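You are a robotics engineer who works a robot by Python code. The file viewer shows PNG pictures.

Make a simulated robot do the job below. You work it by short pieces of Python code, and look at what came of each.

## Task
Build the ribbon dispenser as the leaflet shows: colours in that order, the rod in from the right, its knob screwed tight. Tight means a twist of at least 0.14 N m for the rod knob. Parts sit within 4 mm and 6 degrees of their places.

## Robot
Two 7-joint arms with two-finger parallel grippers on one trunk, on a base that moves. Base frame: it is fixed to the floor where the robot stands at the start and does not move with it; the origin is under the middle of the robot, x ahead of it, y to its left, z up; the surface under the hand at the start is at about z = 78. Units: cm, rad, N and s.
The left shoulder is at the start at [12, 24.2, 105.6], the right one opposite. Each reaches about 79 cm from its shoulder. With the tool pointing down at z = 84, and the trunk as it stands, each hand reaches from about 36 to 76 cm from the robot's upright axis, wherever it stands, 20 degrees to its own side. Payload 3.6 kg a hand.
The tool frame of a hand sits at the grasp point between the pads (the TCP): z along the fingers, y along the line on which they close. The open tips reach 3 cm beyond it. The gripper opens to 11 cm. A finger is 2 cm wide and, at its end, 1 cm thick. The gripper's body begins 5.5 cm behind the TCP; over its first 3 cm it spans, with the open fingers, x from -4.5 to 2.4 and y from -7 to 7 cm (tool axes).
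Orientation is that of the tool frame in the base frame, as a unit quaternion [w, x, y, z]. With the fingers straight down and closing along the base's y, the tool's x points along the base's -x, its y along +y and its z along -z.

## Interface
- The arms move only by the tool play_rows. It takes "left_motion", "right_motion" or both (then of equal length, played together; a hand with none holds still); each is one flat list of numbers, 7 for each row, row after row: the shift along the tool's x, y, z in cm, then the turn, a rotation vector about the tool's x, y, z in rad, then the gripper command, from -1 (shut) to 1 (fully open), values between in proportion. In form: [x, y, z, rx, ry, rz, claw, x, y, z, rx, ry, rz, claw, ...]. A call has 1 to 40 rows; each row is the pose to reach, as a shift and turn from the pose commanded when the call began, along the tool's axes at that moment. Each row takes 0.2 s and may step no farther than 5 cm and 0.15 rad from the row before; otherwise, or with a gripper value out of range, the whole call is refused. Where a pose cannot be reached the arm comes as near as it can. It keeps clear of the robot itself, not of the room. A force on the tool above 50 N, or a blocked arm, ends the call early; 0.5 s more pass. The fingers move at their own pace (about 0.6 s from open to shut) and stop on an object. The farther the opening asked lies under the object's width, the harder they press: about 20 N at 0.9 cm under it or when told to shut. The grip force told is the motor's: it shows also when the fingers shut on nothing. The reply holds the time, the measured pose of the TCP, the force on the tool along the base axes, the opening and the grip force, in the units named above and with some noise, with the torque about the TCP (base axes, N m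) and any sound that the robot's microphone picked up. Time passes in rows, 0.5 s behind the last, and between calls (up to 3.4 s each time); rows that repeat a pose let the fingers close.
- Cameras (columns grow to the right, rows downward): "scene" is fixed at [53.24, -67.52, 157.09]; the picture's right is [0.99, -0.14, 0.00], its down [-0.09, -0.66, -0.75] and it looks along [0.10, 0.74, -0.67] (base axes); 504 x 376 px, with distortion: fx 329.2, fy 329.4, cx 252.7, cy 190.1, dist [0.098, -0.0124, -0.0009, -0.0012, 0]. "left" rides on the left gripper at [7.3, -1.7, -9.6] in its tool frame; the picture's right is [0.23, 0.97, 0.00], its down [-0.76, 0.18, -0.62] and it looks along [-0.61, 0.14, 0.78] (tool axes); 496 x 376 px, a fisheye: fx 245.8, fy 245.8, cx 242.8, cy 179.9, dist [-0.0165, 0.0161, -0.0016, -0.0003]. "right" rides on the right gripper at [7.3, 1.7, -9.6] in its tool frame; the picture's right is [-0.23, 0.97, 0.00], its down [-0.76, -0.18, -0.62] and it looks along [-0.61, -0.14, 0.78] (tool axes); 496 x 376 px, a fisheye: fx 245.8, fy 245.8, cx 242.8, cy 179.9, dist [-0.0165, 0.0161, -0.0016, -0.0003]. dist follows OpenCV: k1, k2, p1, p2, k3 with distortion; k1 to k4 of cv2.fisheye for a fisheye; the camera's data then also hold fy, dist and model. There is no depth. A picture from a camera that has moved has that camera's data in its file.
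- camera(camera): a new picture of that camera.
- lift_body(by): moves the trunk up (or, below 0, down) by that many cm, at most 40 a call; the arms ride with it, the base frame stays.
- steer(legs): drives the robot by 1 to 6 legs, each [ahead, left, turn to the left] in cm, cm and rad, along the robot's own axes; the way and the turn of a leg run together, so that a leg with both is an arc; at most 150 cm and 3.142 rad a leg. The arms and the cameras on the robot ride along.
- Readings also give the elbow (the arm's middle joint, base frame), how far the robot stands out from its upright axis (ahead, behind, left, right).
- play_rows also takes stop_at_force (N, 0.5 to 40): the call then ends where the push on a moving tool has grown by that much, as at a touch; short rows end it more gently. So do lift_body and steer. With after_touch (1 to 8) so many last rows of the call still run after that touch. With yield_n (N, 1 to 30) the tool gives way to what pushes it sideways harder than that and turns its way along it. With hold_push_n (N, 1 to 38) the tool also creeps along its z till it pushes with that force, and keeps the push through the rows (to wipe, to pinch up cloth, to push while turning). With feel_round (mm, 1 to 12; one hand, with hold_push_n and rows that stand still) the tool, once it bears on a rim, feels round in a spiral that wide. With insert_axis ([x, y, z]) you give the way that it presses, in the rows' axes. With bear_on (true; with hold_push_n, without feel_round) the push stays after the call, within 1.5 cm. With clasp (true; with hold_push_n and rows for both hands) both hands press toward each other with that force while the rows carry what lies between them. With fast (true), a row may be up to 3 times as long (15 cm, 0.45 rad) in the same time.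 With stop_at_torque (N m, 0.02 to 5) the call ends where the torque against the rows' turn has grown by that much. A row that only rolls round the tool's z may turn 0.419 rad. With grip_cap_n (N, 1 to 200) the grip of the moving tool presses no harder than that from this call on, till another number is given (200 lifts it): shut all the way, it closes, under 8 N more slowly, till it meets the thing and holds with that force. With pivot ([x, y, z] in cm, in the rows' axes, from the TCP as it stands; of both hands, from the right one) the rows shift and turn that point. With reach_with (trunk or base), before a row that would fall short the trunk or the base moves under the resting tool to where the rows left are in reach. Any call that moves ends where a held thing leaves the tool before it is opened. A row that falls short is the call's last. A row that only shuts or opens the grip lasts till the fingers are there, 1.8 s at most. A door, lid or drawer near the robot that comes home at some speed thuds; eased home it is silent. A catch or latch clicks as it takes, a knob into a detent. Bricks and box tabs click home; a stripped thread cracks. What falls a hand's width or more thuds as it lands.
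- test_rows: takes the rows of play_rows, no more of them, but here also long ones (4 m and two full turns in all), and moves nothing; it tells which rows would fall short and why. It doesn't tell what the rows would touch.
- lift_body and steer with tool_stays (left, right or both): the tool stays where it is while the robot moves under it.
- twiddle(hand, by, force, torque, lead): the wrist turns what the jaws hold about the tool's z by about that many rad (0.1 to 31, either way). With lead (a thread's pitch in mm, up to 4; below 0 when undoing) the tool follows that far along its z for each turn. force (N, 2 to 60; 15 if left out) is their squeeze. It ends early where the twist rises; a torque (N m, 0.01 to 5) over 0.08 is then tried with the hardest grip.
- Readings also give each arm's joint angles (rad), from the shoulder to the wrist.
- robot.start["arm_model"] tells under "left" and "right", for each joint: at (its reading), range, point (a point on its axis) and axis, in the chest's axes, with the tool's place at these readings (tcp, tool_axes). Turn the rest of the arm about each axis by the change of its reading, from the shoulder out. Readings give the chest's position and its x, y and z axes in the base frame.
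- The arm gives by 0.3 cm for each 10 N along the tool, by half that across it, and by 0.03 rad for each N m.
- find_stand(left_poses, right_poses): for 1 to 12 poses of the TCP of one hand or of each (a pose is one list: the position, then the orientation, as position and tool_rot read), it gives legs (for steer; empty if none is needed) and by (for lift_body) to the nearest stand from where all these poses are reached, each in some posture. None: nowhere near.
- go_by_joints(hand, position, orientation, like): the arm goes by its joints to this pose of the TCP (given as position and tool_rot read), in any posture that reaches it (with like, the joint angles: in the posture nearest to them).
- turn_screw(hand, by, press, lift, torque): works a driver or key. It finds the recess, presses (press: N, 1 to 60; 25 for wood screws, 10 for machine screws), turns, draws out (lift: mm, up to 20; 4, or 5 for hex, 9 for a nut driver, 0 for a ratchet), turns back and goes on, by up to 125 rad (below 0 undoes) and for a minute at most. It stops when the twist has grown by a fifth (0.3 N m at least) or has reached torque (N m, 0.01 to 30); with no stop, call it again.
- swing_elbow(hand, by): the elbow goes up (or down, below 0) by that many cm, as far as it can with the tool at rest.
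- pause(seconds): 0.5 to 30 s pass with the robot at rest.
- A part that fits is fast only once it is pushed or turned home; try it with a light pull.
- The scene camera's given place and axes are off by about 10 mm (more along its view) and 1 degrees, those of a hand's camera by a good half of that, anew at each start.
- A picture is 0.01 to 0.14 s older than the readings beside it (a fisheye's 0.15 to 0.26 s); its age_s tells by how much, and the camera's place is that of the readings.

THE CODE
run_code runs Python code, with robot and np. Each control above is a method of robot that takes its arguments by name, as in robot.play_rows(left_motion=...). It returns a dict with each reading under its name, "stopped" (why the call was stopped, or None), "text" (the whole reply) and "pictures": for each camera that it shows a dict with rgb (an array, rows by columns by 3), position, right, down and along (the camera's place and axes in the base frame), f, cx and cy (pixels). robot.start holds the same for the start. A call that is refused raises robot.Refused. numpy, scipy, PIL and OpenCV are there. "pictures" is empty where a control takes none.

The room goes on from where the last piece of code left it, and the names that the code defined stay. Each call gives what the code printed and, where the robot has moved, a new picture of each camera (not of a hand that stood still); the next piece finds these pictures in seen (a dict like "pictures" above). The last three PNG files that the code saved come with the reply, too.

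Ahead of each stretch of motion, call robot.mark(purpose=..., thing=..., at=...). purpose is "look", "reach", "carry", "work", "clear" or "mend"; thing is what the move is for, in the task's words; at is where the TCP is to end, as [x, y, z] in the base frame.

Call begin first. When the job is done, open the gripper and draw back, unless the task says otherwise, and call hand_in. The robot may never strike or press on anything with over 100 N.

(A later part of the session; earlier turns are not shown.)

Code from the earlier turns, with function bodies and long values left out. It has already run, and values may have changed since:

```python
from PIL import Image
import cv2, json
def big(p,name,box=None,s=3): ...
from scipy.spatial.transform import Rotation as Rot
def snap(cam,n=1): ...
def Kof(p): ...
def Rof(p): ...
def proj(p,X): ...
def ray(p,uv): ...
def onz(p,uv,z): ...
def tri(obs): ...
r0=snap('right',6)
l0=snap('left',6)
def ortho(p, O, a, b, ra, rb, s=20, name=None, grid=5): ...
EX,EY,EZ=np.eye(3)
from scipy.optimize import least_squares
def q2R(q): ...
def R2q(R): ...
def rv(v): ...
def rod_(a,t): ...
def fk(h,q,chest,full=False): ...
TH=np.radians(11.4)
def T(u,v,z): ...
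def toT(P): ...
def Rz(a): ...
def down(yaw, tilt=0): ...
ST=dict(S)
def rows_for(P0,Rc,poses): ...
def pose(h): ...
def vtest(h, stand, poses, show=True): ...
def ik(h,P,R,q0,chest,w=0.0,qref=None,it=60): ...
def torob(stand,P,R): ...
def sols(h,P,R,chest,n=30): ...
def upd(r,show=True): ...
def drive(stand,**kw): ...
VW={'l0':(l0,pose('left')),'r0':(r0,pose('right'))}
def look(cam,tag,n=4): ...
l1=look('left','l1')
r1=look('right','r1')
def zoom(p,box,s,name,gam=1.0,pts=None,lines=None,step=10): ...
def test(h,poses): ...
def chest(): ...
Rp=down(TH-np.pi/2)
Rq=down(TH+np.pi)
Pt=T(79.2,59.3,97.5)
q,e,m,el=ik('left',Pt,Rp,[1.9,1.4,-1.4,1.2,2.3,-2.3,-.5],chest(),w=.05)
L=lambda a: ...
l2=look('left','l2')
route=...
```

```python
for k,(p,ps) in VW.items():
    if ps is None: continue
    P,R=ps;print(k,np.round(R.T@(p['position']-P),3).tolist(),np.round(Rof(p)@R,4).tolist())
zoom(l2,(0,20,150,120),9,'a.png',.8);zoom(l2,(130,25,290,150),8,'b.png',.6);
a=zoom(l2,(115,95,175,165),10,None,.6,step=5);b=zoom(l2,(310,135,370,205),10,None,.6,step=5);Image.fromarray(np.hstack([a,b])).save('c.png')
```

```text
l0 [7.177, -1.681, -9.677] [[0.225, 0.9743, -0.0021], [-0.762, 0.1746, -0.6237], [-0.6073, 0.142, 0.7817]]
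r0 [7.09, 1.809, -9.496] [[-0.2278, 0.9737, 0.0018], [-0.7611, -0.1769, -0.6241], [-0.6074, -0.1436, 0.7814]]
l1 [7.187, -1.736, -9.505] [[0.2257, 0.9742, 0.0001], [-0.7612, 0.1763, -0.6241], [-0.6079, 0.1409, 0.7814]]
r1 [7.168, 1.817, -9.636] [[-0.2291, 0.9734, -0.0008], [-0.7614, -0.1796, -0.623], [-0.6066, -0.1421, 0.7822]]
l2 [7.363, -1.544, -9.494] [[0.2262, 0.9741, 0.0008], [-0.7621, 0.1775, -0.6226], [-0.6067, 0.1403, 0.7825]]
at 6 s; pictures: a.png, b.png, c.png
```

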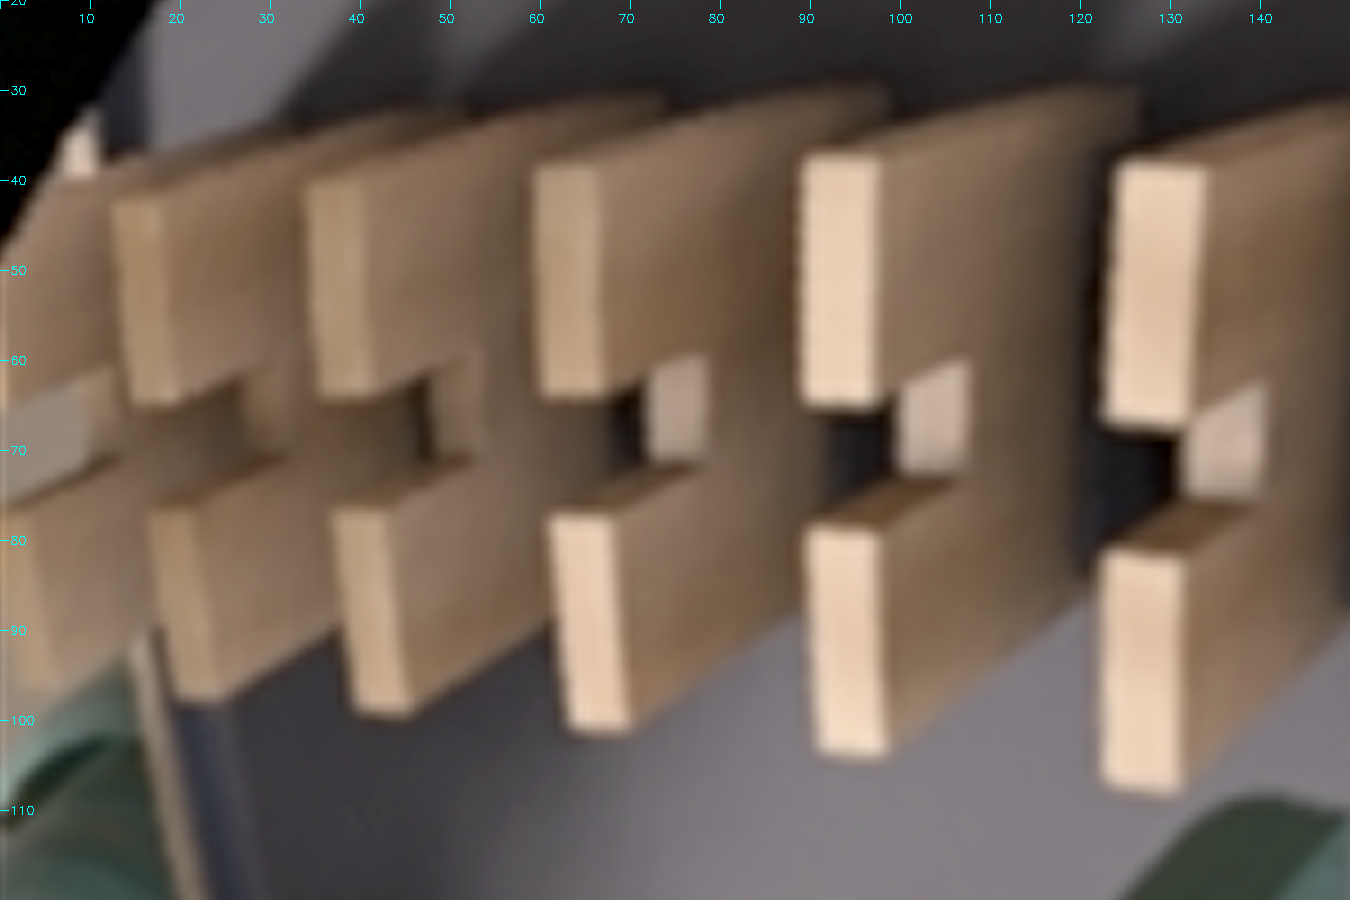

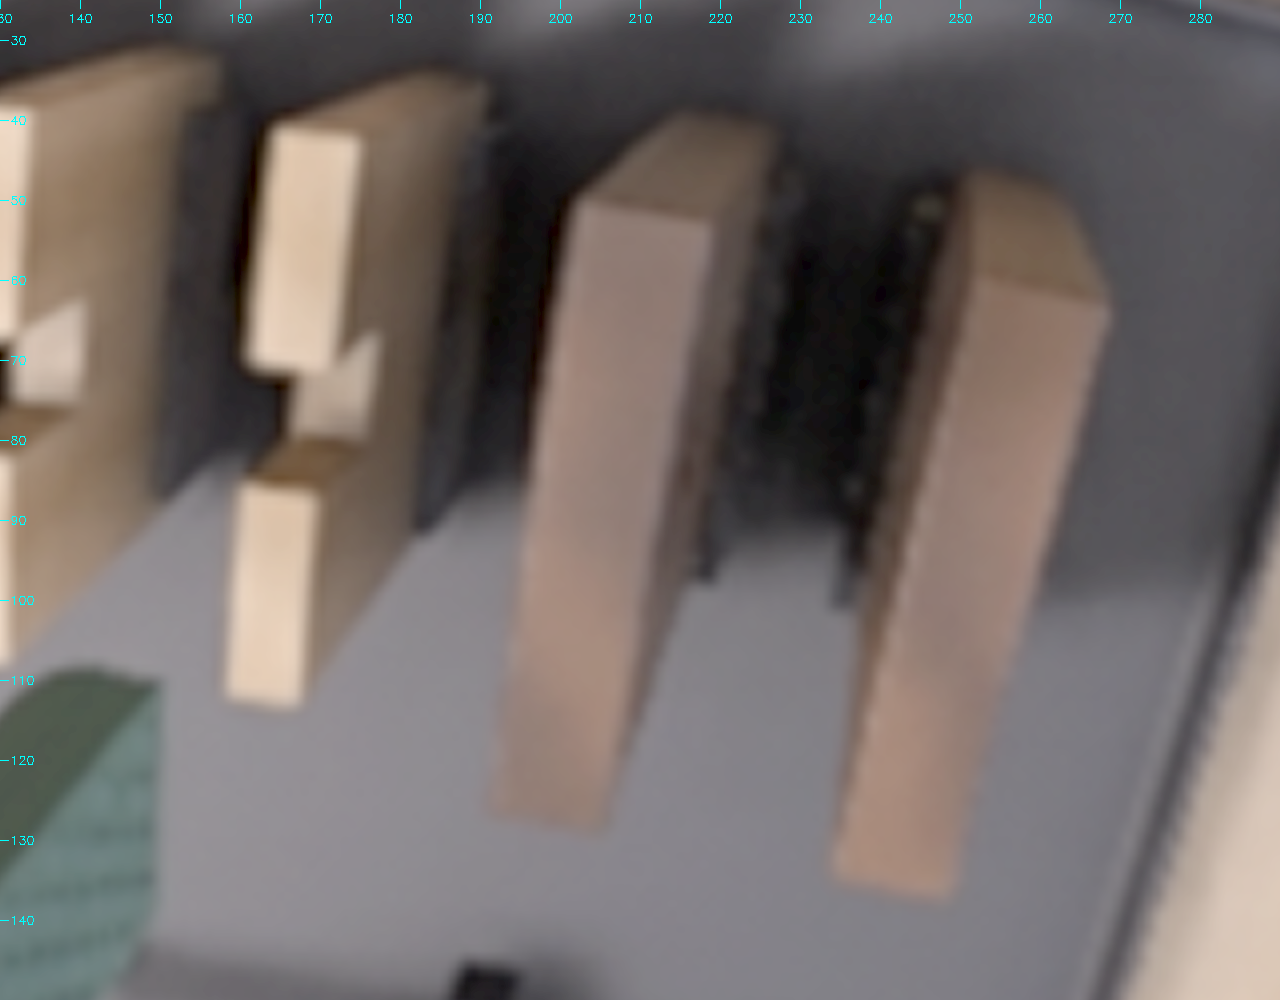

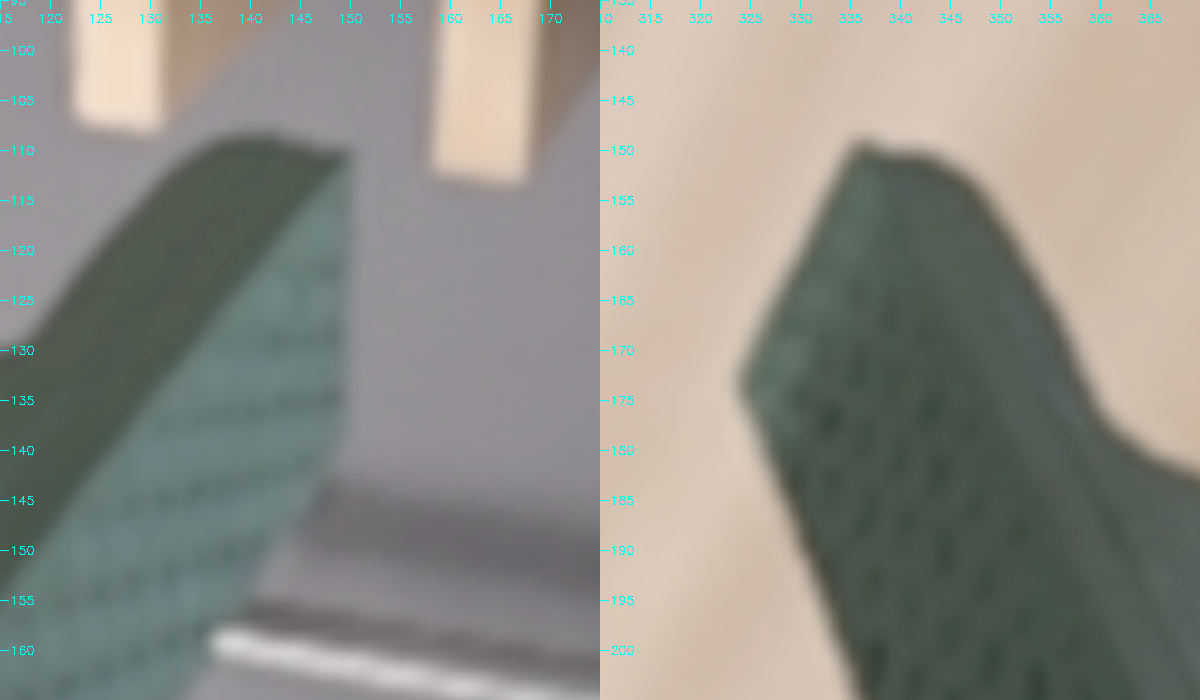

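```python
print(np.linalg.norm(l0['position']-r0['position']),np.linalg.norm(l1['position']-r1['position']))
NOM={'left':(np.array([7.27,-1.68,-9.59]),None),'right':(np.array([7.27,1.68,-9.59]),None)}
def nomR(h):
    s=1 if h=='left' else -1
    a=np.array([-0.6072,0.1415*s,0.7818]);r=np.array([0.2268*s,0.9739,0]);r-=a*(a@r)/(a@a);a/=np.linalg.norm(a);r/=np.linalg.norm(r)
    return np.array([r,np.cross(a,r),a])
CAL={'left':np.zeros(6),'right':np.zeros(6),'scene':np.zeros(6)}
def cor(p,c):
    R=Rof(p);u_,_,vt=np.linalg.svd(R);R=u_@vt
    R2=rv(c[3:])@R;q=dict(p);q['position']=p['position']+R.T@c[:3];q['right'],q['down'],q['along']=R2;return q
def toolcam(h,c=None):
    R=nomR(h);p=dict(l0 if h=='left' else r0);p['position']=NOM[h][0];p['right'],p['down'],p['along']=R
    return cor(p,CAL[h] if c is None else c)
# corner order: (-u,+v)(+u,+v)(-u,n+)(+u,n+)(-u,n-)(+u,n-)(-u,-v)(+u,-v)
OB=[]
def add(tag,pl,idx,uvs):
    for i,uv in zip(idx,uvs): OB.append((tag,pl,i,np.array(uv,float)))
A8=range(8);B8=[6,7,4,5,2,3,0,1]
add('l2',6,A8,[(164,40.8),(175.3,42),(160.5,71),(171.7,72.2),(160,85),(170,86),(158,112.5),(168,113.7)])
add('l2',5,A8,[(124.2,37.8),(134,38.3),(122.5,67.3),(132.2,68),(122.5,80.8),(131.7,81.5),(122.3,107.7),(131.3,108.5)])
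add('l2',4,A8,[(89.3,37.2),(97.7,37.2),(89,65),(97.7,65.3),(89.7,78.3),(97.8,78.6),(91,103.8),(99,104.3)])
add('l2',3,A8,[(59.3,38.3),(66.7,38),(60.2,64),(67.7,64),(61.2,76.8),(68.4,77),(63.2,101.2),(70.3,101.4)])
add('l2',2,A8,[(33.8,40.2),(40.3,39.7),(35.5,64),(42,64),(37,76.2),(43.3,76.3),(39.6,99.5),(46,99.6)])
add('l2',1,A8,[(12.5,42.3),(18,41.8),(14.8,65),(20.3,64.8),(16.7,76.3),(22,76.2),(19.8,98),(25.3,98)])
add('l2',7,[0,1,6,7],[(202,50.2),(219.2,52.5),(191,127),(206,129.5)])
add('l2',8,[0,1,6,7],[(251.8,59.5),(269.3,63),(234,134.7),(249.3,138)])
add('l1',2,B8,[(284.5,12.7),(287,22),(310,8.7),(312,18),(322.3,6),(324,15.5),(346.3,3.3),(348,12.3)])
add('l1',3,B8,[(293,46.3),(295,55.3),(317.5,42.3),(319.3,51),(329.3,40.3),(331,49),(352.3,36.5),(353.5,45)])
add('l1',4,B8,[(300,79),(301.8,87),(323.5,74.3),(324.7,82.7),(334.2,72.7),(335.3,80.7),(356.2,68.3),(357.3,76.3)])
add('l1',5,B8,[(305.8,109),(307.2,116.5),(327.8,104.5),(329,112),(338,102.5),(339,110),(358.7,98.3),(359.7,105.7)])
add('l1',6,B8,[(309.7,136.3),(311,143),(331,131.3),(331.7,138.3),(340.5,129.5),(341.3,136.3),(360.3,124.7),(361,131.5)])
add('l1',7,[6,7,0,1],[(316.8,167.5),(318,176),(364,156),(365,164.5)]);add('l1',8,[6,7],[(319.5,188.5),(320.7,195.3)])
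add('l0',0,B8,[(357.3,123.3),(356.3,130.5),(376.3,125),(375,132),(383.7,127),(382.5,133.5),(399.5,128.3)])
add('l0',1,B8,[(351,148.8),(349.7,155.3),(369,149.3),(367.7,155.7),(376.3,150.3),(375,156.7),(391.7,151)])
add('l0',2,[2,3,0,1],[(368.5,172),(367.5,177),(382.7,171.8),(381.5,177)])
add('l0',4,B8,[(331,208.5),(330.5,213)]);add('l0',5,B8,[(325.3,224.7),(324.7,228.3)])
add('l0',6,B8,[(320,238.7),(319.5,241.7),(334.3,238),(333.7,241.3),(340.3,236.8),(339.7,240.8)])
FUV=np.array([(150.5,109.8),(149.5,138.5),(336,148.3),(323.7,173)])
def corner(x,pl,i):
    g=x[6:14];u,v,ya=x[14+3*pl:17+3*pl];e=pl>=7
    t=g[1] if e else g[0];w=g[3] if e else g[2];z=g[6] if e else g[5]
    a=(-1,1)[i%2]*t/2;b=[w/2,g[4]/2,-g[4]/2,-w/2][i//2]
    return T(u+a*np.cos(ya)-b*np.sin(ya),v+a*np.sin(ya)+b*np.cos(ya),z)
def resid(x,wf=1):
    cams={k:cor(VW[k][0],x[:6]) for k in ['l0','l1','l2']};r=[]
    for k in cams:
        o=[b for b in OB if b[0]==k];r+=list((proj(cams[k],[corner(x,b[1],b[2]) for b in o])-[b[3] for b in o]).ravel())
    hw=x[13]
    r+=list(wf*(proj(toolcam('left',x[:6]),[(hw,-5.49,3),(-hw,-5.49,3),(hw,5.49,3),(-hw,5.49,3)])-FUV).ravel())
    r+=list(x[:3]/.5*.4)+list(x[3:6]/.008*.4)+[(hw-1)*2]
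    return np.array(r)
x0=np.r_[np.zeros(6),.9,1.3,7.1,7.1,1.3,85.3,87.5,1,np.ravel([[47.5+3.96*i,59.3,0] for i in range(9)])]
for wf in [0,1]:
    s=least_squares(resid,x0,args=(wf,));x=s.x
    print(np.round(x[:6],4).tolist(),x[6:14],np.sqrt(np.mean(s.fun**2)));print(np.round(x[14:].reshape(-1,3),3).tolist())
    print('finger',resid(x)[-15:-7],'sd',np.round(np.sqrt(np.diag(np.linalg.inv(s.jac.T@s.jac)))[:6]*.4,4).tolist())
```

```text
82.95194512487336 82.89652224309533
[0.2846, 0.4163, 0.3387, -0.0056, 0.0114, -0.0012] [ 1.07  1.44  7.27  7.2   1.42 84.97 86.82  1.  ] 0.3144744980982542
[[47.935, 59.291, 0.008], [51.927, 59.295, 0.024], [55.879, 59.297, 0.013], [59.897, 59.323, 0.008], [63.899, 59.323, 0.012], [67.898, 59.327, 0.011], [71.905, 59.337, 0.017], [75.949, 59.281, 0.014], [80.025, 59.328, 0.002]]
finger [-0.48 -1.8  -0.43 -0.57 -4.56 -3.41 -4.33 -2.55] sd [0.0594, 0.3155, 0.3911, 0.0017, 0.0014, 0.0012]
[0.0603, 0.2834, 0.676, -0.0096, 0.007, 0.0005] [ 1.06  1.44  7.26  7.19  1.42 84.62 86.47  0.95] 0.3380220295613746
[[47.852, 59.181, 0.012], [51.844, 59.166, 0.029], [55.795, 59.169, 0.018], [59.81, 59.206, 0.013], [63.801, 59.221, 0.016], [67.789, 59.239, 0.015], [71.781, 59.264, 0.02], [75.819, 59.214, 0.018], [79.885, 59.279, 0.006]]
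finger [-0.11  0.11 -0.18  0.48 -0.59 -0.04 -0.24 -0.25] sd [0.0203, 0.0211, 0.0314, 0.0012, 0.0006, 0.001]
at 6 s; pictures: none, as the robot has not moved
```

```python
CAL['left']=x[:6].copy();RACK=x[14:].reshape(-1,3).copy()
from scipy.spatial.transform import Slerp
CMD={'left':[Pt.copy(),Rp.copy(),11.],'right':[*pose('right'),11.]}
G=lambda o:float(np.clip(2*o/11-1,-1,1))
def plan(h,wps,v=4.5,w=.135,acc=.34,start=None):
    # wps: (P,R,opening,blend); None keeps the value. Returns row poses with rounded corners and eased ends
    K=[list(start or CMD[h])+[0]]
    for wp in wps:
        wp=list(wp)+[None]*(4-len(wp));K.append([K[-1][i] if wp[i] is None else wp[i] for i in range(3)]+[wp[3] or 0])
    n=len(K)-1;Ps=np.array([k[0] for k in K],float);sl=Slerp(range(n+1),Rot.from_matrix([k[1] for k in K]));Os=[k[2] for k in K]
    d=np.maximum(np.linalg.norm(np.diff(Ps,axis=0),axis=1),1e-6)
    s=np.linspace(0,n,n*200+1);P=np.stack([np.interp(s,range(n+1),Ps[:,i]) for i in range(3)],1)
    for i in range(1,n):
        b=K[i][3]
        if b>0:
            a0=min(b/d[i-1],.5 if i>1 else .95);a1=min(b/d[i],.5 if i<n-1 else .95);m=(s>i-a0)&(s<i+a1)
            t=np.where(s[m]<i,.5*(s[m]-i+a0)/a0,.5+.5*(s[m]-i)/a1)[:,None]
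            A=Ps[i]+(Ps[i-1]-Ps[i])*a0;B=Ps[i]+(Ps[i+1]-Ps[i])*a1;P[m]=(1-t)**2*A+2*t*(1-t)*Ps[i]+t*t*B
    Rs=sl(s);c=np.r_[0,np.cumsum(np.maximum(np.linalg.norm(np.diff(P,axis=0),axis=1)/v,(Rs[1:]*Rs[:-1].inv()).magnitude()/w)+1e-7)]
    for N in range(1,200):
        sp=np.minimum(1,np.minimum(np.arange(1,N+1),np.arange(N,0,-1))*acc)
        if sp.sum()>=c[-1]: break
    cs=np.cumsum(sp)/sp.sum()*c[-1];ss=np.clip(np.interp(cs,c,s),0,n);ss[-1]=n
    return [(np.array([np.interp(t,s,P[:,i]) for i in range(3)]),sl(t).as_matrix(),float(np.interp(t,range(n+1),Os))) for t in ss]
def play(seq,show=True,**kw):
    n=max(len(v) for v in seq.values());seq={h:v+[v[-1]]*(n-len(v)) for h,v in seq.items()}
    for i in range(0,n,40):
        a={h+'_motion':rows_for(CMD[h][0],CMD[h][1],[(p,R,G(o)) for p,R,o in v[i:i+40]]) for h,v in seq.items()}
        r=upd(robot.play_rows(**a,**kw),show)
        for h,v in seq.items():
            p,R,o=v[min(i+40,n)-1]
            if r['stopped'] or np.linalg.norm(pose(h)[0]-p)>.7 or 'hold_push_n' in kw or 'yield_n' in kw: CMD[h]=[*pose(h),o]
            else: CMD[h]=[np.array(p),R,o]
        if r['stopped']: break
    return r
def move(h,wps,v=4.5,w=.135,tail=None,acc=.34,**kw):
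    s=plan(h,wps,v,w,acc)
    if tail is not None: s+=[(s[-1][0],s[-1][1],o) for o in tail]
    return play({h:s},**kw)
def mark(pu,th,P): robot.mark(purpose=pu,thing=th,at=L(P))
def view(cam,tag,n=4): return cor(look(cam,tag,n),CAL[cam])
def campose(p,h):
    R=Rof(p).T@nomR(h);u_,_,vt=np.linalg.svd(R);R=u_@vt;return p['position']-R@NOM[h][0],R
Rp=down(TH+.01-np.pi/2)
mark('reach','end plate',T(79.9,59.27,86.6))
r=move('left',[(T(79.9,59.27,93.5),Rp,2.8,1),(T(79.9,59.27,90.5),Rp,2.8)],v=2.2)
l3=view('left','l3')
def box(c,hu,hv,z0,z1,ya=0):
    cs=[T(c[0]+a*np.cos(ya)-b*np.sin(ya),c[1]+a*np.sin(ya)+b*np.cos(ya),0) for a,b in [(-hu,-hv),(hu,-hv),(hu,hv),(-hu,hv),(-hu,-hv)]]
    return [[p+z1*EZ for p in cs]]+[[p+z0*EZ,p+z1*EZ] for p in cs[:4]]
zoom(l3,(100,10,340,230),5,'a.png',.7,lines=sum([box(RACK[i],.5 if i<7 else .7,3.6,79,84.62 if i<7 else 86.47,RACK[i,2]) for i in range(4,9)],[]));
print(toT(campose(VW['l3'][0],'left')[0]))
```

```text
t 7.1 stopped: None
  left T [79.95 59.12 90.49] F [-0.9, 0.2, 0.6] M [0.01, 0.02, 0.0] open 2.83 0.0 q [ 1.62  1.47 -1.18  1.22  2.22 -2.12 -0.59]
  right T [ 41.83 -34.58 106.85] F [0.6, -1.1, 0.4] M [0.0, 0.01, -0.01] open 11.0 0.0 q [ 2.38  0.88 -1.73  1.37 -2.2   2.4   2.75]
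   left joints allow a turn about the tool's z of : [2.443, -3.491]
[79.79 59.22 90.43]
at 7 s; pictures: scene, left, a.png
```

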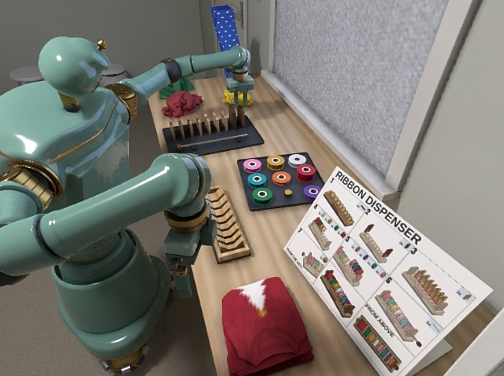

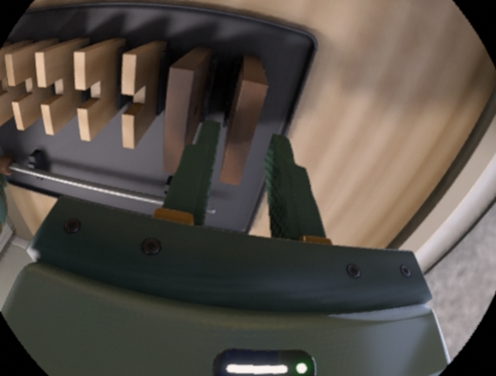

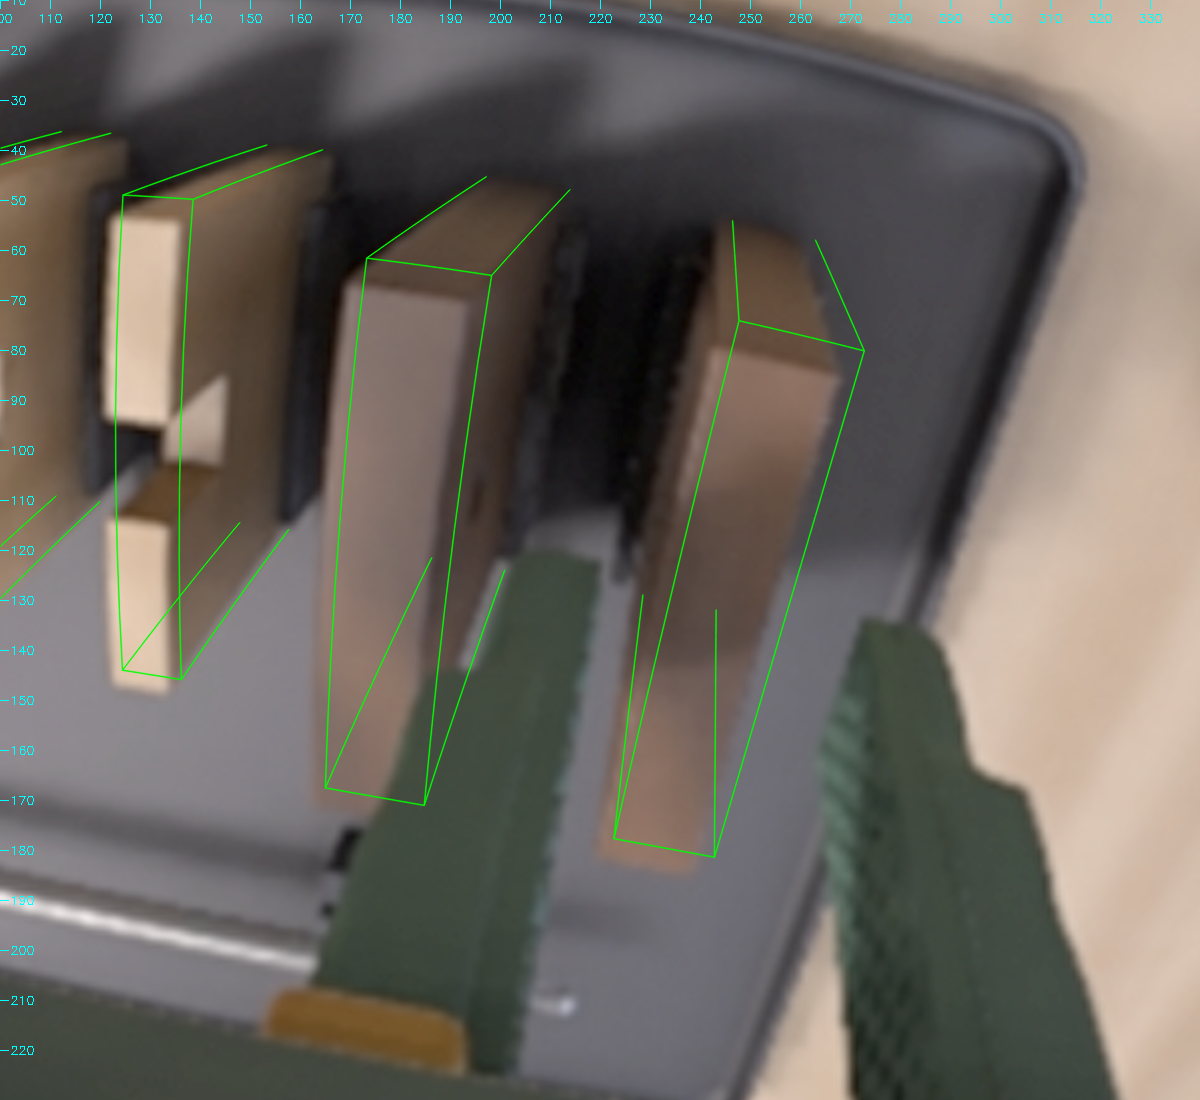

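```python
add('l3',6,A8,[(122.3,52.7),(136,54.3),(120.7,93.5),(133.3,95.5),(121.5,113.3),(133.7,115),(122.3,147),(133.3,148.7)])
add('l3',7,[0,1,6],[(169,66.3),(194,70.3),(162.7,171)]);add('l3',8,[0,1,6,7],[(242.3,79),(268,85),(219.3,181),(239,185)])
FUV=np.array([(150.5,109.8),(149.5,138.5),(336,148.3),(323.7,173),(220,122.3),(272.5,133.7),(263,161)])
def bestpose(tag,h='left'):
    p,(P,R)=VW[tag];P2,R2=campose(p,h)
    return (P+P2)/2,Rot.from_matrix([R,R2,R2]).mean().as_matrix()
def camat(P,R,h='left',c=None,rgb=None):
    p=toolcam(h,c);p['position']=P+R@p['position'];p['right'],p['down'],p['along']=Rof(p)@R.T
    if rgb is not None: p['rgb']=rgb
    return p
tags=['l0','l1','l2','l3']
def resid(x,wf=1,sp=.05):
    r=[]
    for j,k in enumerate(tags):
        P,R=bestpose(k);d=x[42+6*j:48+6*j];c=camat(P+d[:3],rv(d[3:])@R,'left',x[:6])
        o=[b for b in OB if b[0]==k];r+=list((proj(c,[corner(x,b[1],b[2]) for b in o])-[b[3] for b in o]).ravel())
        r+=list(d[:3]/sp*.35)+list(d[3:]/.001*.35)
    hw=x[13];z=x[41]
    r+=list(wf*(proj(toolcam('left',x[:6]),[(hw,-5.49,z),(-hw,-5.49,z),(hw,5.49,z),(-hw,5.49,z),(hw,-1.41,z),(hw,1.41,z),(-hw,1.41,z)])-FUV).ravel())
    r+=list(x[:3]/.4*.35)+list(x[3:6]/.007*.35)+[(hw-1)*2,(z-3)*2]
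    return np.array(r)
x0=np.r_[x[:41],3,np.zeros(24)]
for wf in [0,1]:
    s=least_squares(resid,x0,args=(wf,));xx=s.x
    print(np.round(xx[:6],4).tolist(),xx[6:14],xx[41],np.sqrt(np.mean(s.fun**2)));print(np.round(xx[14:41].reshape(-1,3),3).tolist())
    print(np.round(xx[42:].reshape(-1,6),4).tolist())
    print('finger',resid(xx)[-22:-8],'sd',np.round(np.sqrt(np.diag(np.linalg.inv(s.jac.T@s.jac)))[:6]*.35,4).tolist())
print(toT(fk('left',ST['left_joint angles'],chest())[0]))
print([ (robot.camera(camera='left')['pictures']['left']['age_s']) for _ in range(4)])
```

```text
[-0.0212, 0.0789, 0.1039, -0.0029, 0.0069, 0.0052] [ 1.06  1.43  7.3   7.24  1.44 84.9  86.82  1.  ] 3.0 0.31607022401166107
[[47.411, 59.078, 0.017], [51.407, 59.141, 0.03], [55.366, 59.172, 0.02], [59.403, 59.235, 0.015], [63.427, 59.269, 0.019], [67.448, 59.307, 0.018], [71.472, 59.35, 0.017], [75.544, 59.335, 0.023], [79.613, 59.402, 0.012]]
[[0.021, 0.0156, -0.0106, 0.0002, 0.0004, 0.0001], [-0.0266, -0.0148, 0.0552, 0.0004, -0.0007, 0.0003], [0.0153, -0.1341, -0.0143, -0.0004, 0.0007, -0.0007], [-0.0097, 0.1334, -0.0303, 0.0004, 0.0003, 0.0002]]
finger [ 4.75  3.29  4.38  4.02 -2.05  2.59 -2.08  2.58  4.55  3.14 -0.01  1.98  0.16  2.26] sd [0.1463, 0.2819, 0.3286, 0.0017, 0.0028, 0.0033]
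[0.1394, 0.2104, 0.6549, -0.003, 0.0123, 0.003] [ 1.05  1.41  7.22  7.15  1.42 84.79 86.68  0.94] 2.9317809684129466 0.347434042224
[[47.88, 58.931, 0.013], [51.842, 58.972, 0.025], [55.779, 58.988, 0.015], [59.78, 59.03, 0.011], [63.765, 59.043, 0.014], [67.745, 59.061, 0.013], [71.728, 59.083, 0.012], [75.757, 59.052, 0.018], [79.776, 59.1, 0.007]]
[[0.058, 0.0263, 0.0104, 0.0005, 0.0001, -0.0001], [-0.0663, -0.0726, 0.0429, -0.0, -0.0005, 0.0004], [0.0288, -0.1027, -0.0548, -0.0001, 0.0002, -0.001], [-0.0205, 0.149, 0.0014, 0.0004, 0.0003, 0.0002]]
finger [-0.39  0.33 -0.32  0.6  -0.16  0.45  0.1   0.16  1.73  0.12 -0.74 -0.78 -0.21 -0.73] sd [0.0217, 0.1026, 0.1279, 0.0017, 0.0013, 0.0014]
[79.89 59.27 90.39]
[0.199, 0.199, 0.199, 0.199]
at 7 s; pictures: none, as the robot has not moved
```

```python
pn=snap('left',4)
def shift(a,b,box):
    x0,y0,x1,y1=box;A=a['rgb'][y0:y1,x0:x1].mean(2).astype(np.float32);B=b['rgb'][y0:y1,x0:x1].mean(2).astype(np.float32)
    return cv2.findTransformECC(A,B,np.eye(2,3,dtype=np.float32),cv2.MOTION_TRANSLATION)[1][:,2]
print(shift(VW['l3'][0],pn,(60,40,270,115)),pn['position']-VW['l3'][0]['position'])
print(shift(VW['l3'][0],seen['left'],(60,40,270,115)),seen['left']['position']-VW['l3'][0]['position'],seen['left']['age_s'])
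print(shift(VW['l3'][0],r['pictures']['left'],(60,40,270,115)) if 'left' in r['pictures'] else r['pictures'].keys())
for k in tags:
    p,(P,R)=VW[k];P2,R2=campose(p,'left');print(k,toT(P),toT(P2),Rot.from_matrix(R2@R.T).as_rotvec()*1000)
print(Rot.from_matrix(campose(pn,'left')[1]@Rp.T).as_rotvec()*1000)
```

```text
[-0.  0.] [0. 0. 0.]
[ 0. -0.] [0. 0. 0.] 0.199
dict_keys([])
l0 [ 42.07  39.97 103.64] [ 42.16  39.96 103.73] [ 2.09  0.3  -1.88]
l1 [ 61.31  49.39 103.67] [ 61.36  49.29 103.59] [-0.14 -0.71 -1.2 ]
l2 [79.16 59.4  97.61] [79.28 59.51 97.51] [ 0.62  1.24 -0.65]
l3 [79.95 59.12 90.49] [79.79 59.22 90.43] [-0.99 -0.18  1.26]
[ 0.56 -1.43 -0.77]
at 7 s; pictures: none, as the robot has not moved
```

```python
BP={'l2':(T(79.2,59.3,97.5),down(TH-np.pi/2)),'l3':(T(79.9,59.27,90.5),Rp)}
_bp=bestpose
def bestpose(tag,h='left'):
    P,R=_bp(tag,h)
    if tag in BP: return .3*P+.7*BP[tag][0],R
    return P,R
for wf in [0,1]:
    s=least_squares(resid,x0,args=(wf,.07));xx=s.x
    print(np.round(xx[:6],4).tolist(),xx[6:14],xx[41],np.sqrt(np.mean(s.fun**2)));print(np.round(xx[14:41].reshape(-1,3),3).tolist())
    print(np.round(xx[42:].reshape(-1,6),4).tolist())
    print('finger',resid(xx)[-22:-8])
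CAL['left']=xx[:6].copy();RACK=xx[14:41].reshape(-1,3).copy()
```

```text
[-0.0626, 0.1217, 0.1021, -0.0039, 0.0067, 0.006] [ 1.06  1.43  7.29  7.23  1.44 84.93 86.84  1.  ] 3.0 0.30675880508979064
[[47.405, 59.025, 0.018], [51.393, 59.087, 0.032], [55.344, 59.12, 0.02], [59.38, 59.185, 0.016], [63.402, 59.221, 0.02], [67.42, 59.262, 0.019], [71.438, 59.308, 0.018], [75.509, 59.295, 0.024], [79.576, 59.365, 0.012]]
[[0.0287, 0.0197, -0.0083, 0.0002, 0.0003, 0.0002], [-0.0344, -0.0163, 0.064, 0.0003, -0.0008, 0.0004], [0.0184, -0.0578, -0.0007, -0.0, 0.0008, -0.0009], [-0.0127, 0.0544, -0.055, 0.0002, 0.0002, 0.0004]]
finger [ 5.5   2.7   5.03  3.47 -1.49  2.25 -1.54  2.24  5.3   2.64  0.69  1.55  0.8   1.84]
[0.1412, 0.2256, 0.6568, -0.004, 0.0124, 0.0032] [ 1.05  1.41  7.22  7.15  1.42 84.78 86.66  0.94] 2.928741523078464 0.33758173307132683
[[47.881, 58.929, 0.013], [51.836, 58.965, 0.027], [55.766, 58.98, 0.015], [59.769, 59.022, 0.011], [63.756, 59.035, 0.014], [67.737, 59.053, 0.013], [71.718, 59.076, 0.013], [75.751, 59.044, 0.018], [79.773, 59.093, 0.007]]
[[0.0751, 0.0267, 0.0123, 0.0003, 0.0001, 0.0001], [-0.0689, -0.0906, 0.0523, 0.0001, -0.0006, 0.0005], [0.0239, -0.0167, -0.041, 0.0002, 0.0004, -0.0012], [-0.0302, 0.0806, -0.0237, 0.0003, 0.0003, 0.0003]]
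finger [-0.39  0.3  -0.33  0.56 -0.15  0.47  0.12  0.18  1.72  0.11 -0.75 -0.77 -0.21 -0.73]
at 7 s; pictures: none, as the robot has not moved
```

```python
mark('reach','end plate',T(79.8,59.12,86.8))
r=move('left',[(T(79.8,59.12,86.8),Rp,2.8)],v=1.6,tail=[0,0,0])
l4=view('left','l4');BP['l4']=tuple(CMD['left'][:2])
zoom(l4,(100,10,340,250),5,'a.png',.7);
```

```text
t 9.4 stopped: None
  left T [79.64 59.14 86.83] F [0.7, -0.3, 0.2] M [0.0, -0.02, -0.01] open 1.38 20.2 q [ 1.53  1.48 -1.21  1.24  2.17 -1.96 -0.67]
  right T [ 41.84 -34.58 106.84] F [0.1, 0.1, 0.1] M [-0.03, 0.0, 0.01] open 11.0 0.1 q [ 2.38  0.88 -1.73  1.37 -2.2   2.4   2.75]
   left_mean force : [0.09, 0.02, 0.5]
   right_mean force : [-0.24, -0.56, -0.06]
   left joints allow a turn about the tool's z of : [2.269, -3.665]
at 9 s; pictures: scene, left, a.png
```

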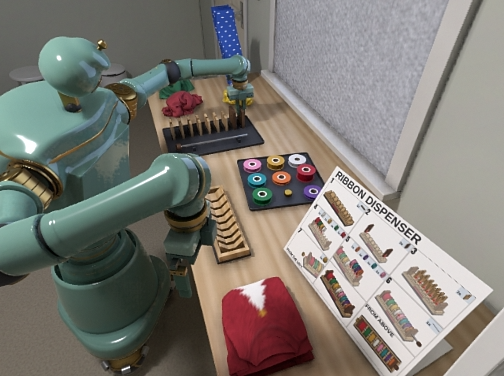

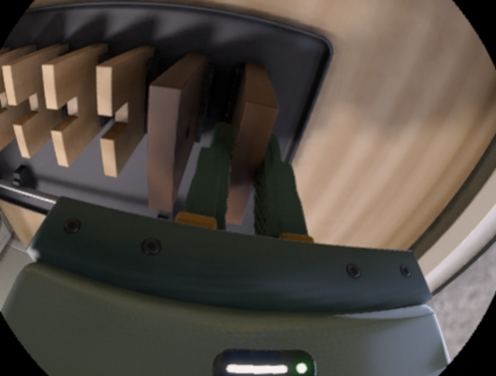

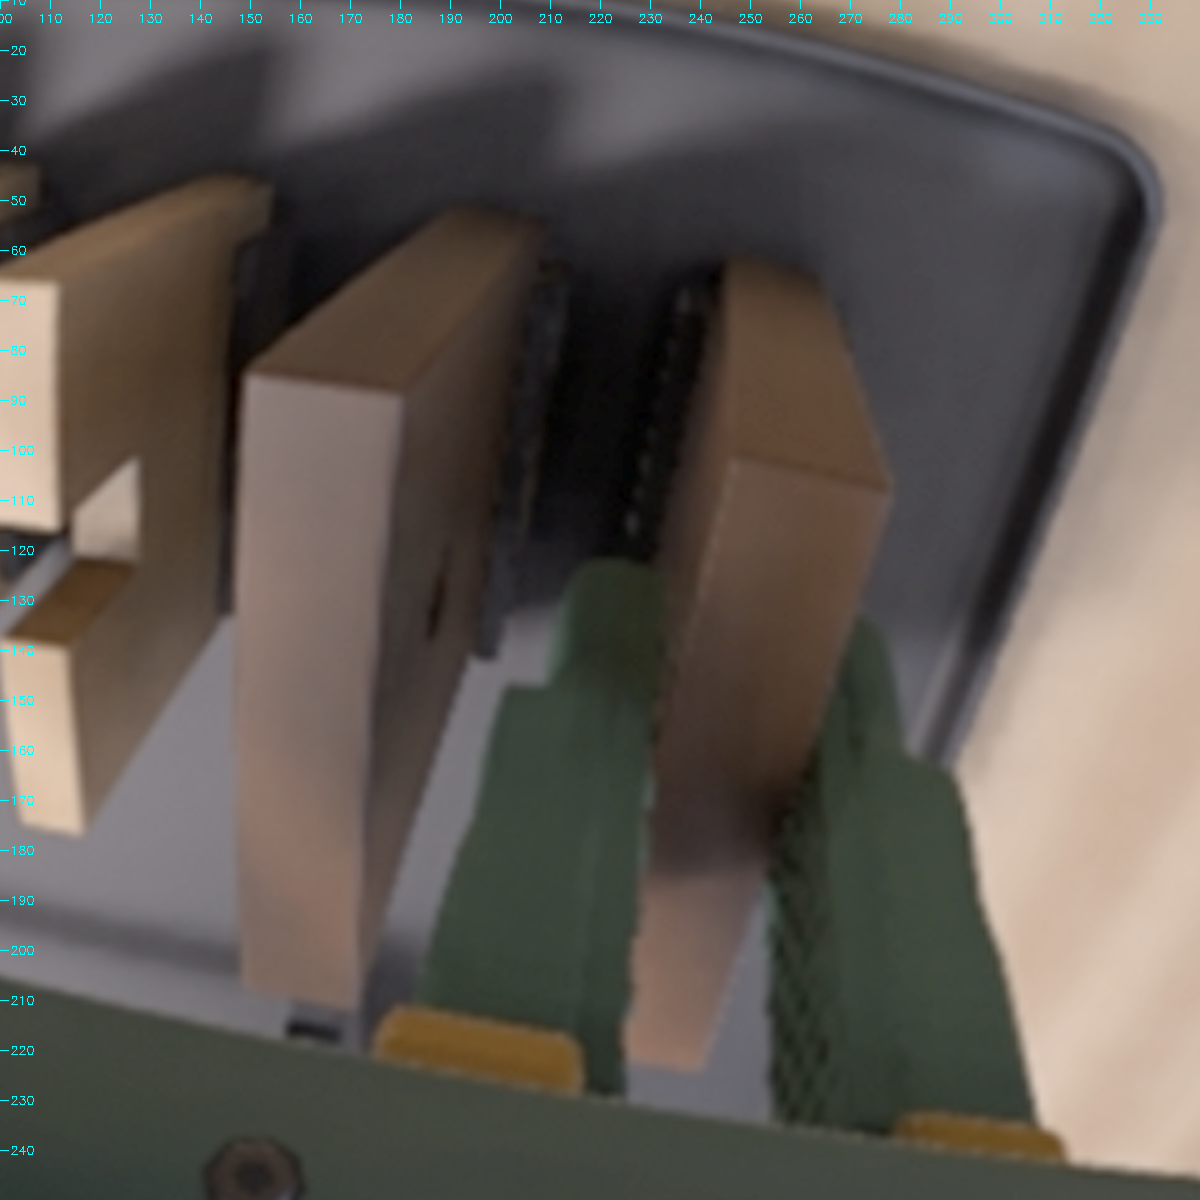

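```python
mark('carry','end plate',T(54.4,12.5,87))
r=move('left',[(T(79.8,59.12,93.5),Rp,0,3),(T(77,47,95),Rp,0,6),(T(54.4,12.5,95),Rq,0)],v=4.2)
l5=view('left','l5');BP['l5']=tuple(CMD['left'][:2])
zoom(l5,(150,0,496,260),4,'a.png',.8);
```

```text
t 13.5 stopped: None
  left T [54.36 12.35 94.82] F [-0.2, -0.6, -0.7] M [0.0, 0.0, -0.04] open 1.38 20.0 q [ 1.83  0.58 -1.27  2.05  2.55 -2.33 -0.3 ]
  right T [ 41.84 -34.6  106.84] F [-0.5, -0.2, -0.2] M [0.04, -0.01, 0.01] open 11.0 0.0 q [ 2.38  0.88 -1.73  1.37 -2.2   2.4   2.74]
   left joints allow a turn about the tool's z of : [3.142, -4.363]
at 13 s; pictures: scene, left, a.png
```

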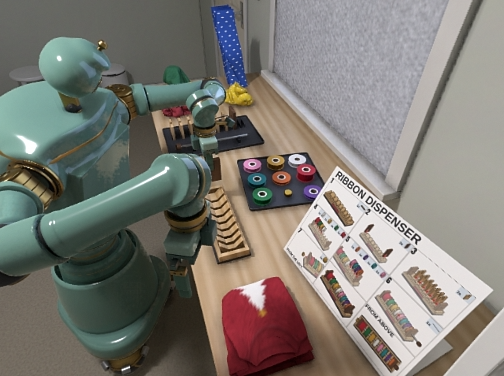

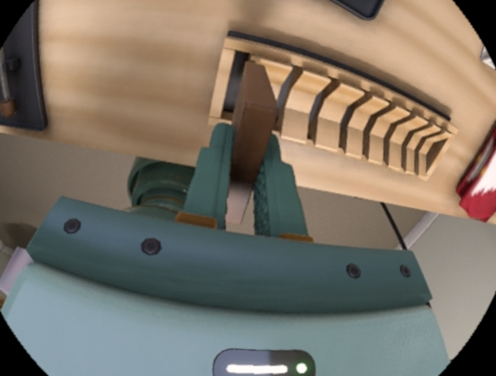

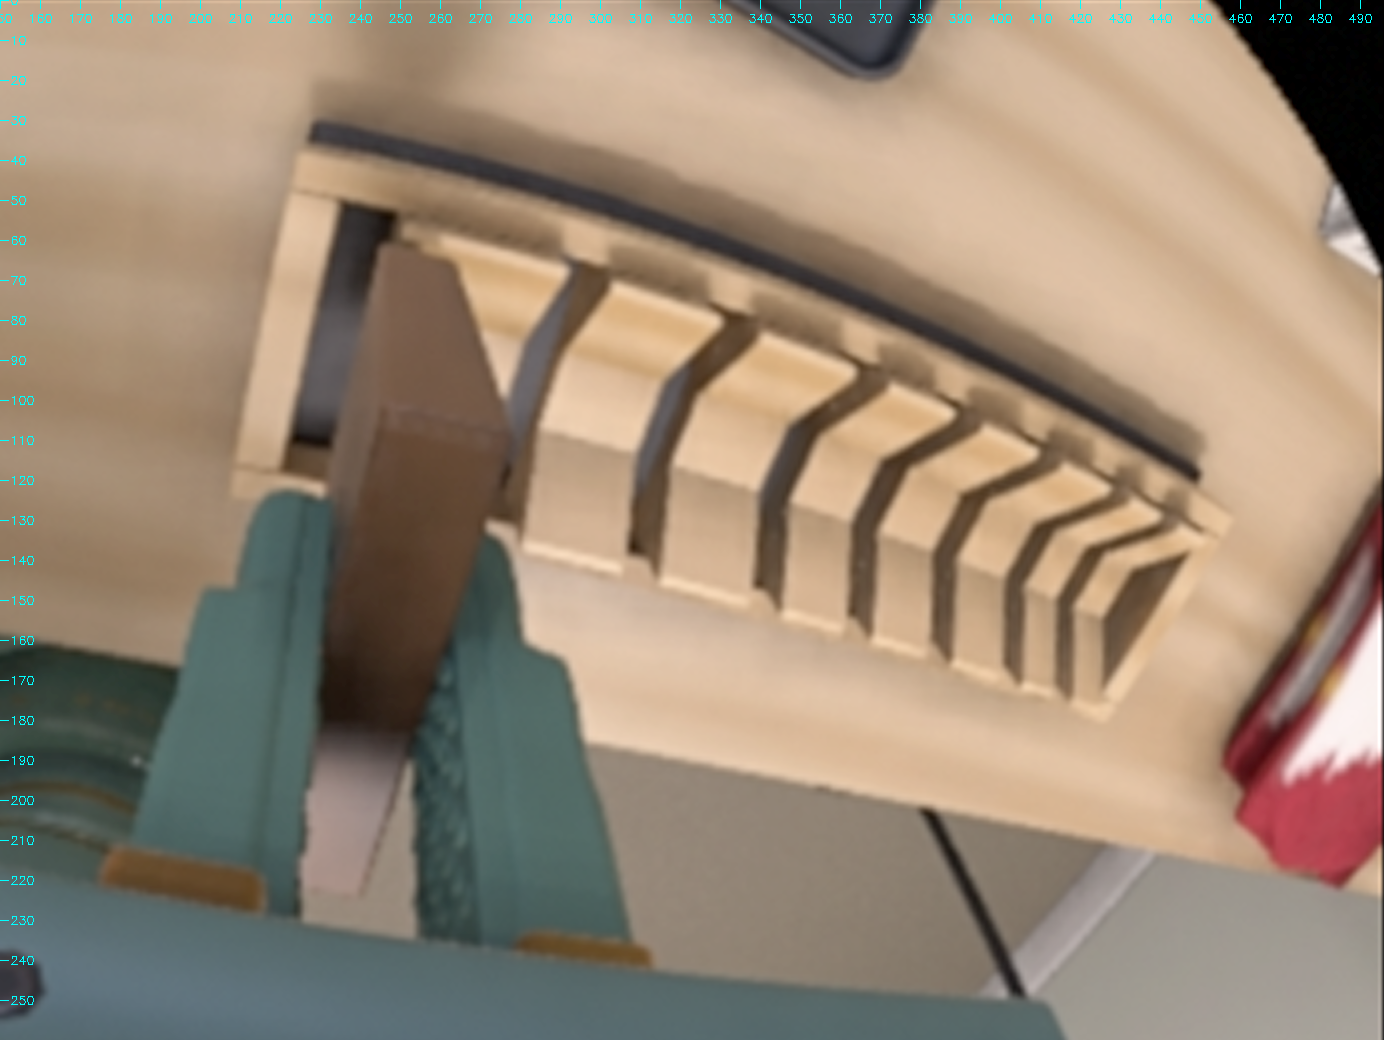

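```python
zoom(l5,(200,25,350,160),8,'a.png',1.3,step=5);zoom(l5,(330,65,470,190),9,'b.png',1.3,step=5)
a=zoom(l1,(0,70,80,170),7,None,1,step=10);b=zoom(l0,(0,105,115,205),7,None,1);Image.fromarray(np.hstack([a,b])).save('c.png')
```

```text
at 13 s; pictures: a.png, b.png, c.png
```

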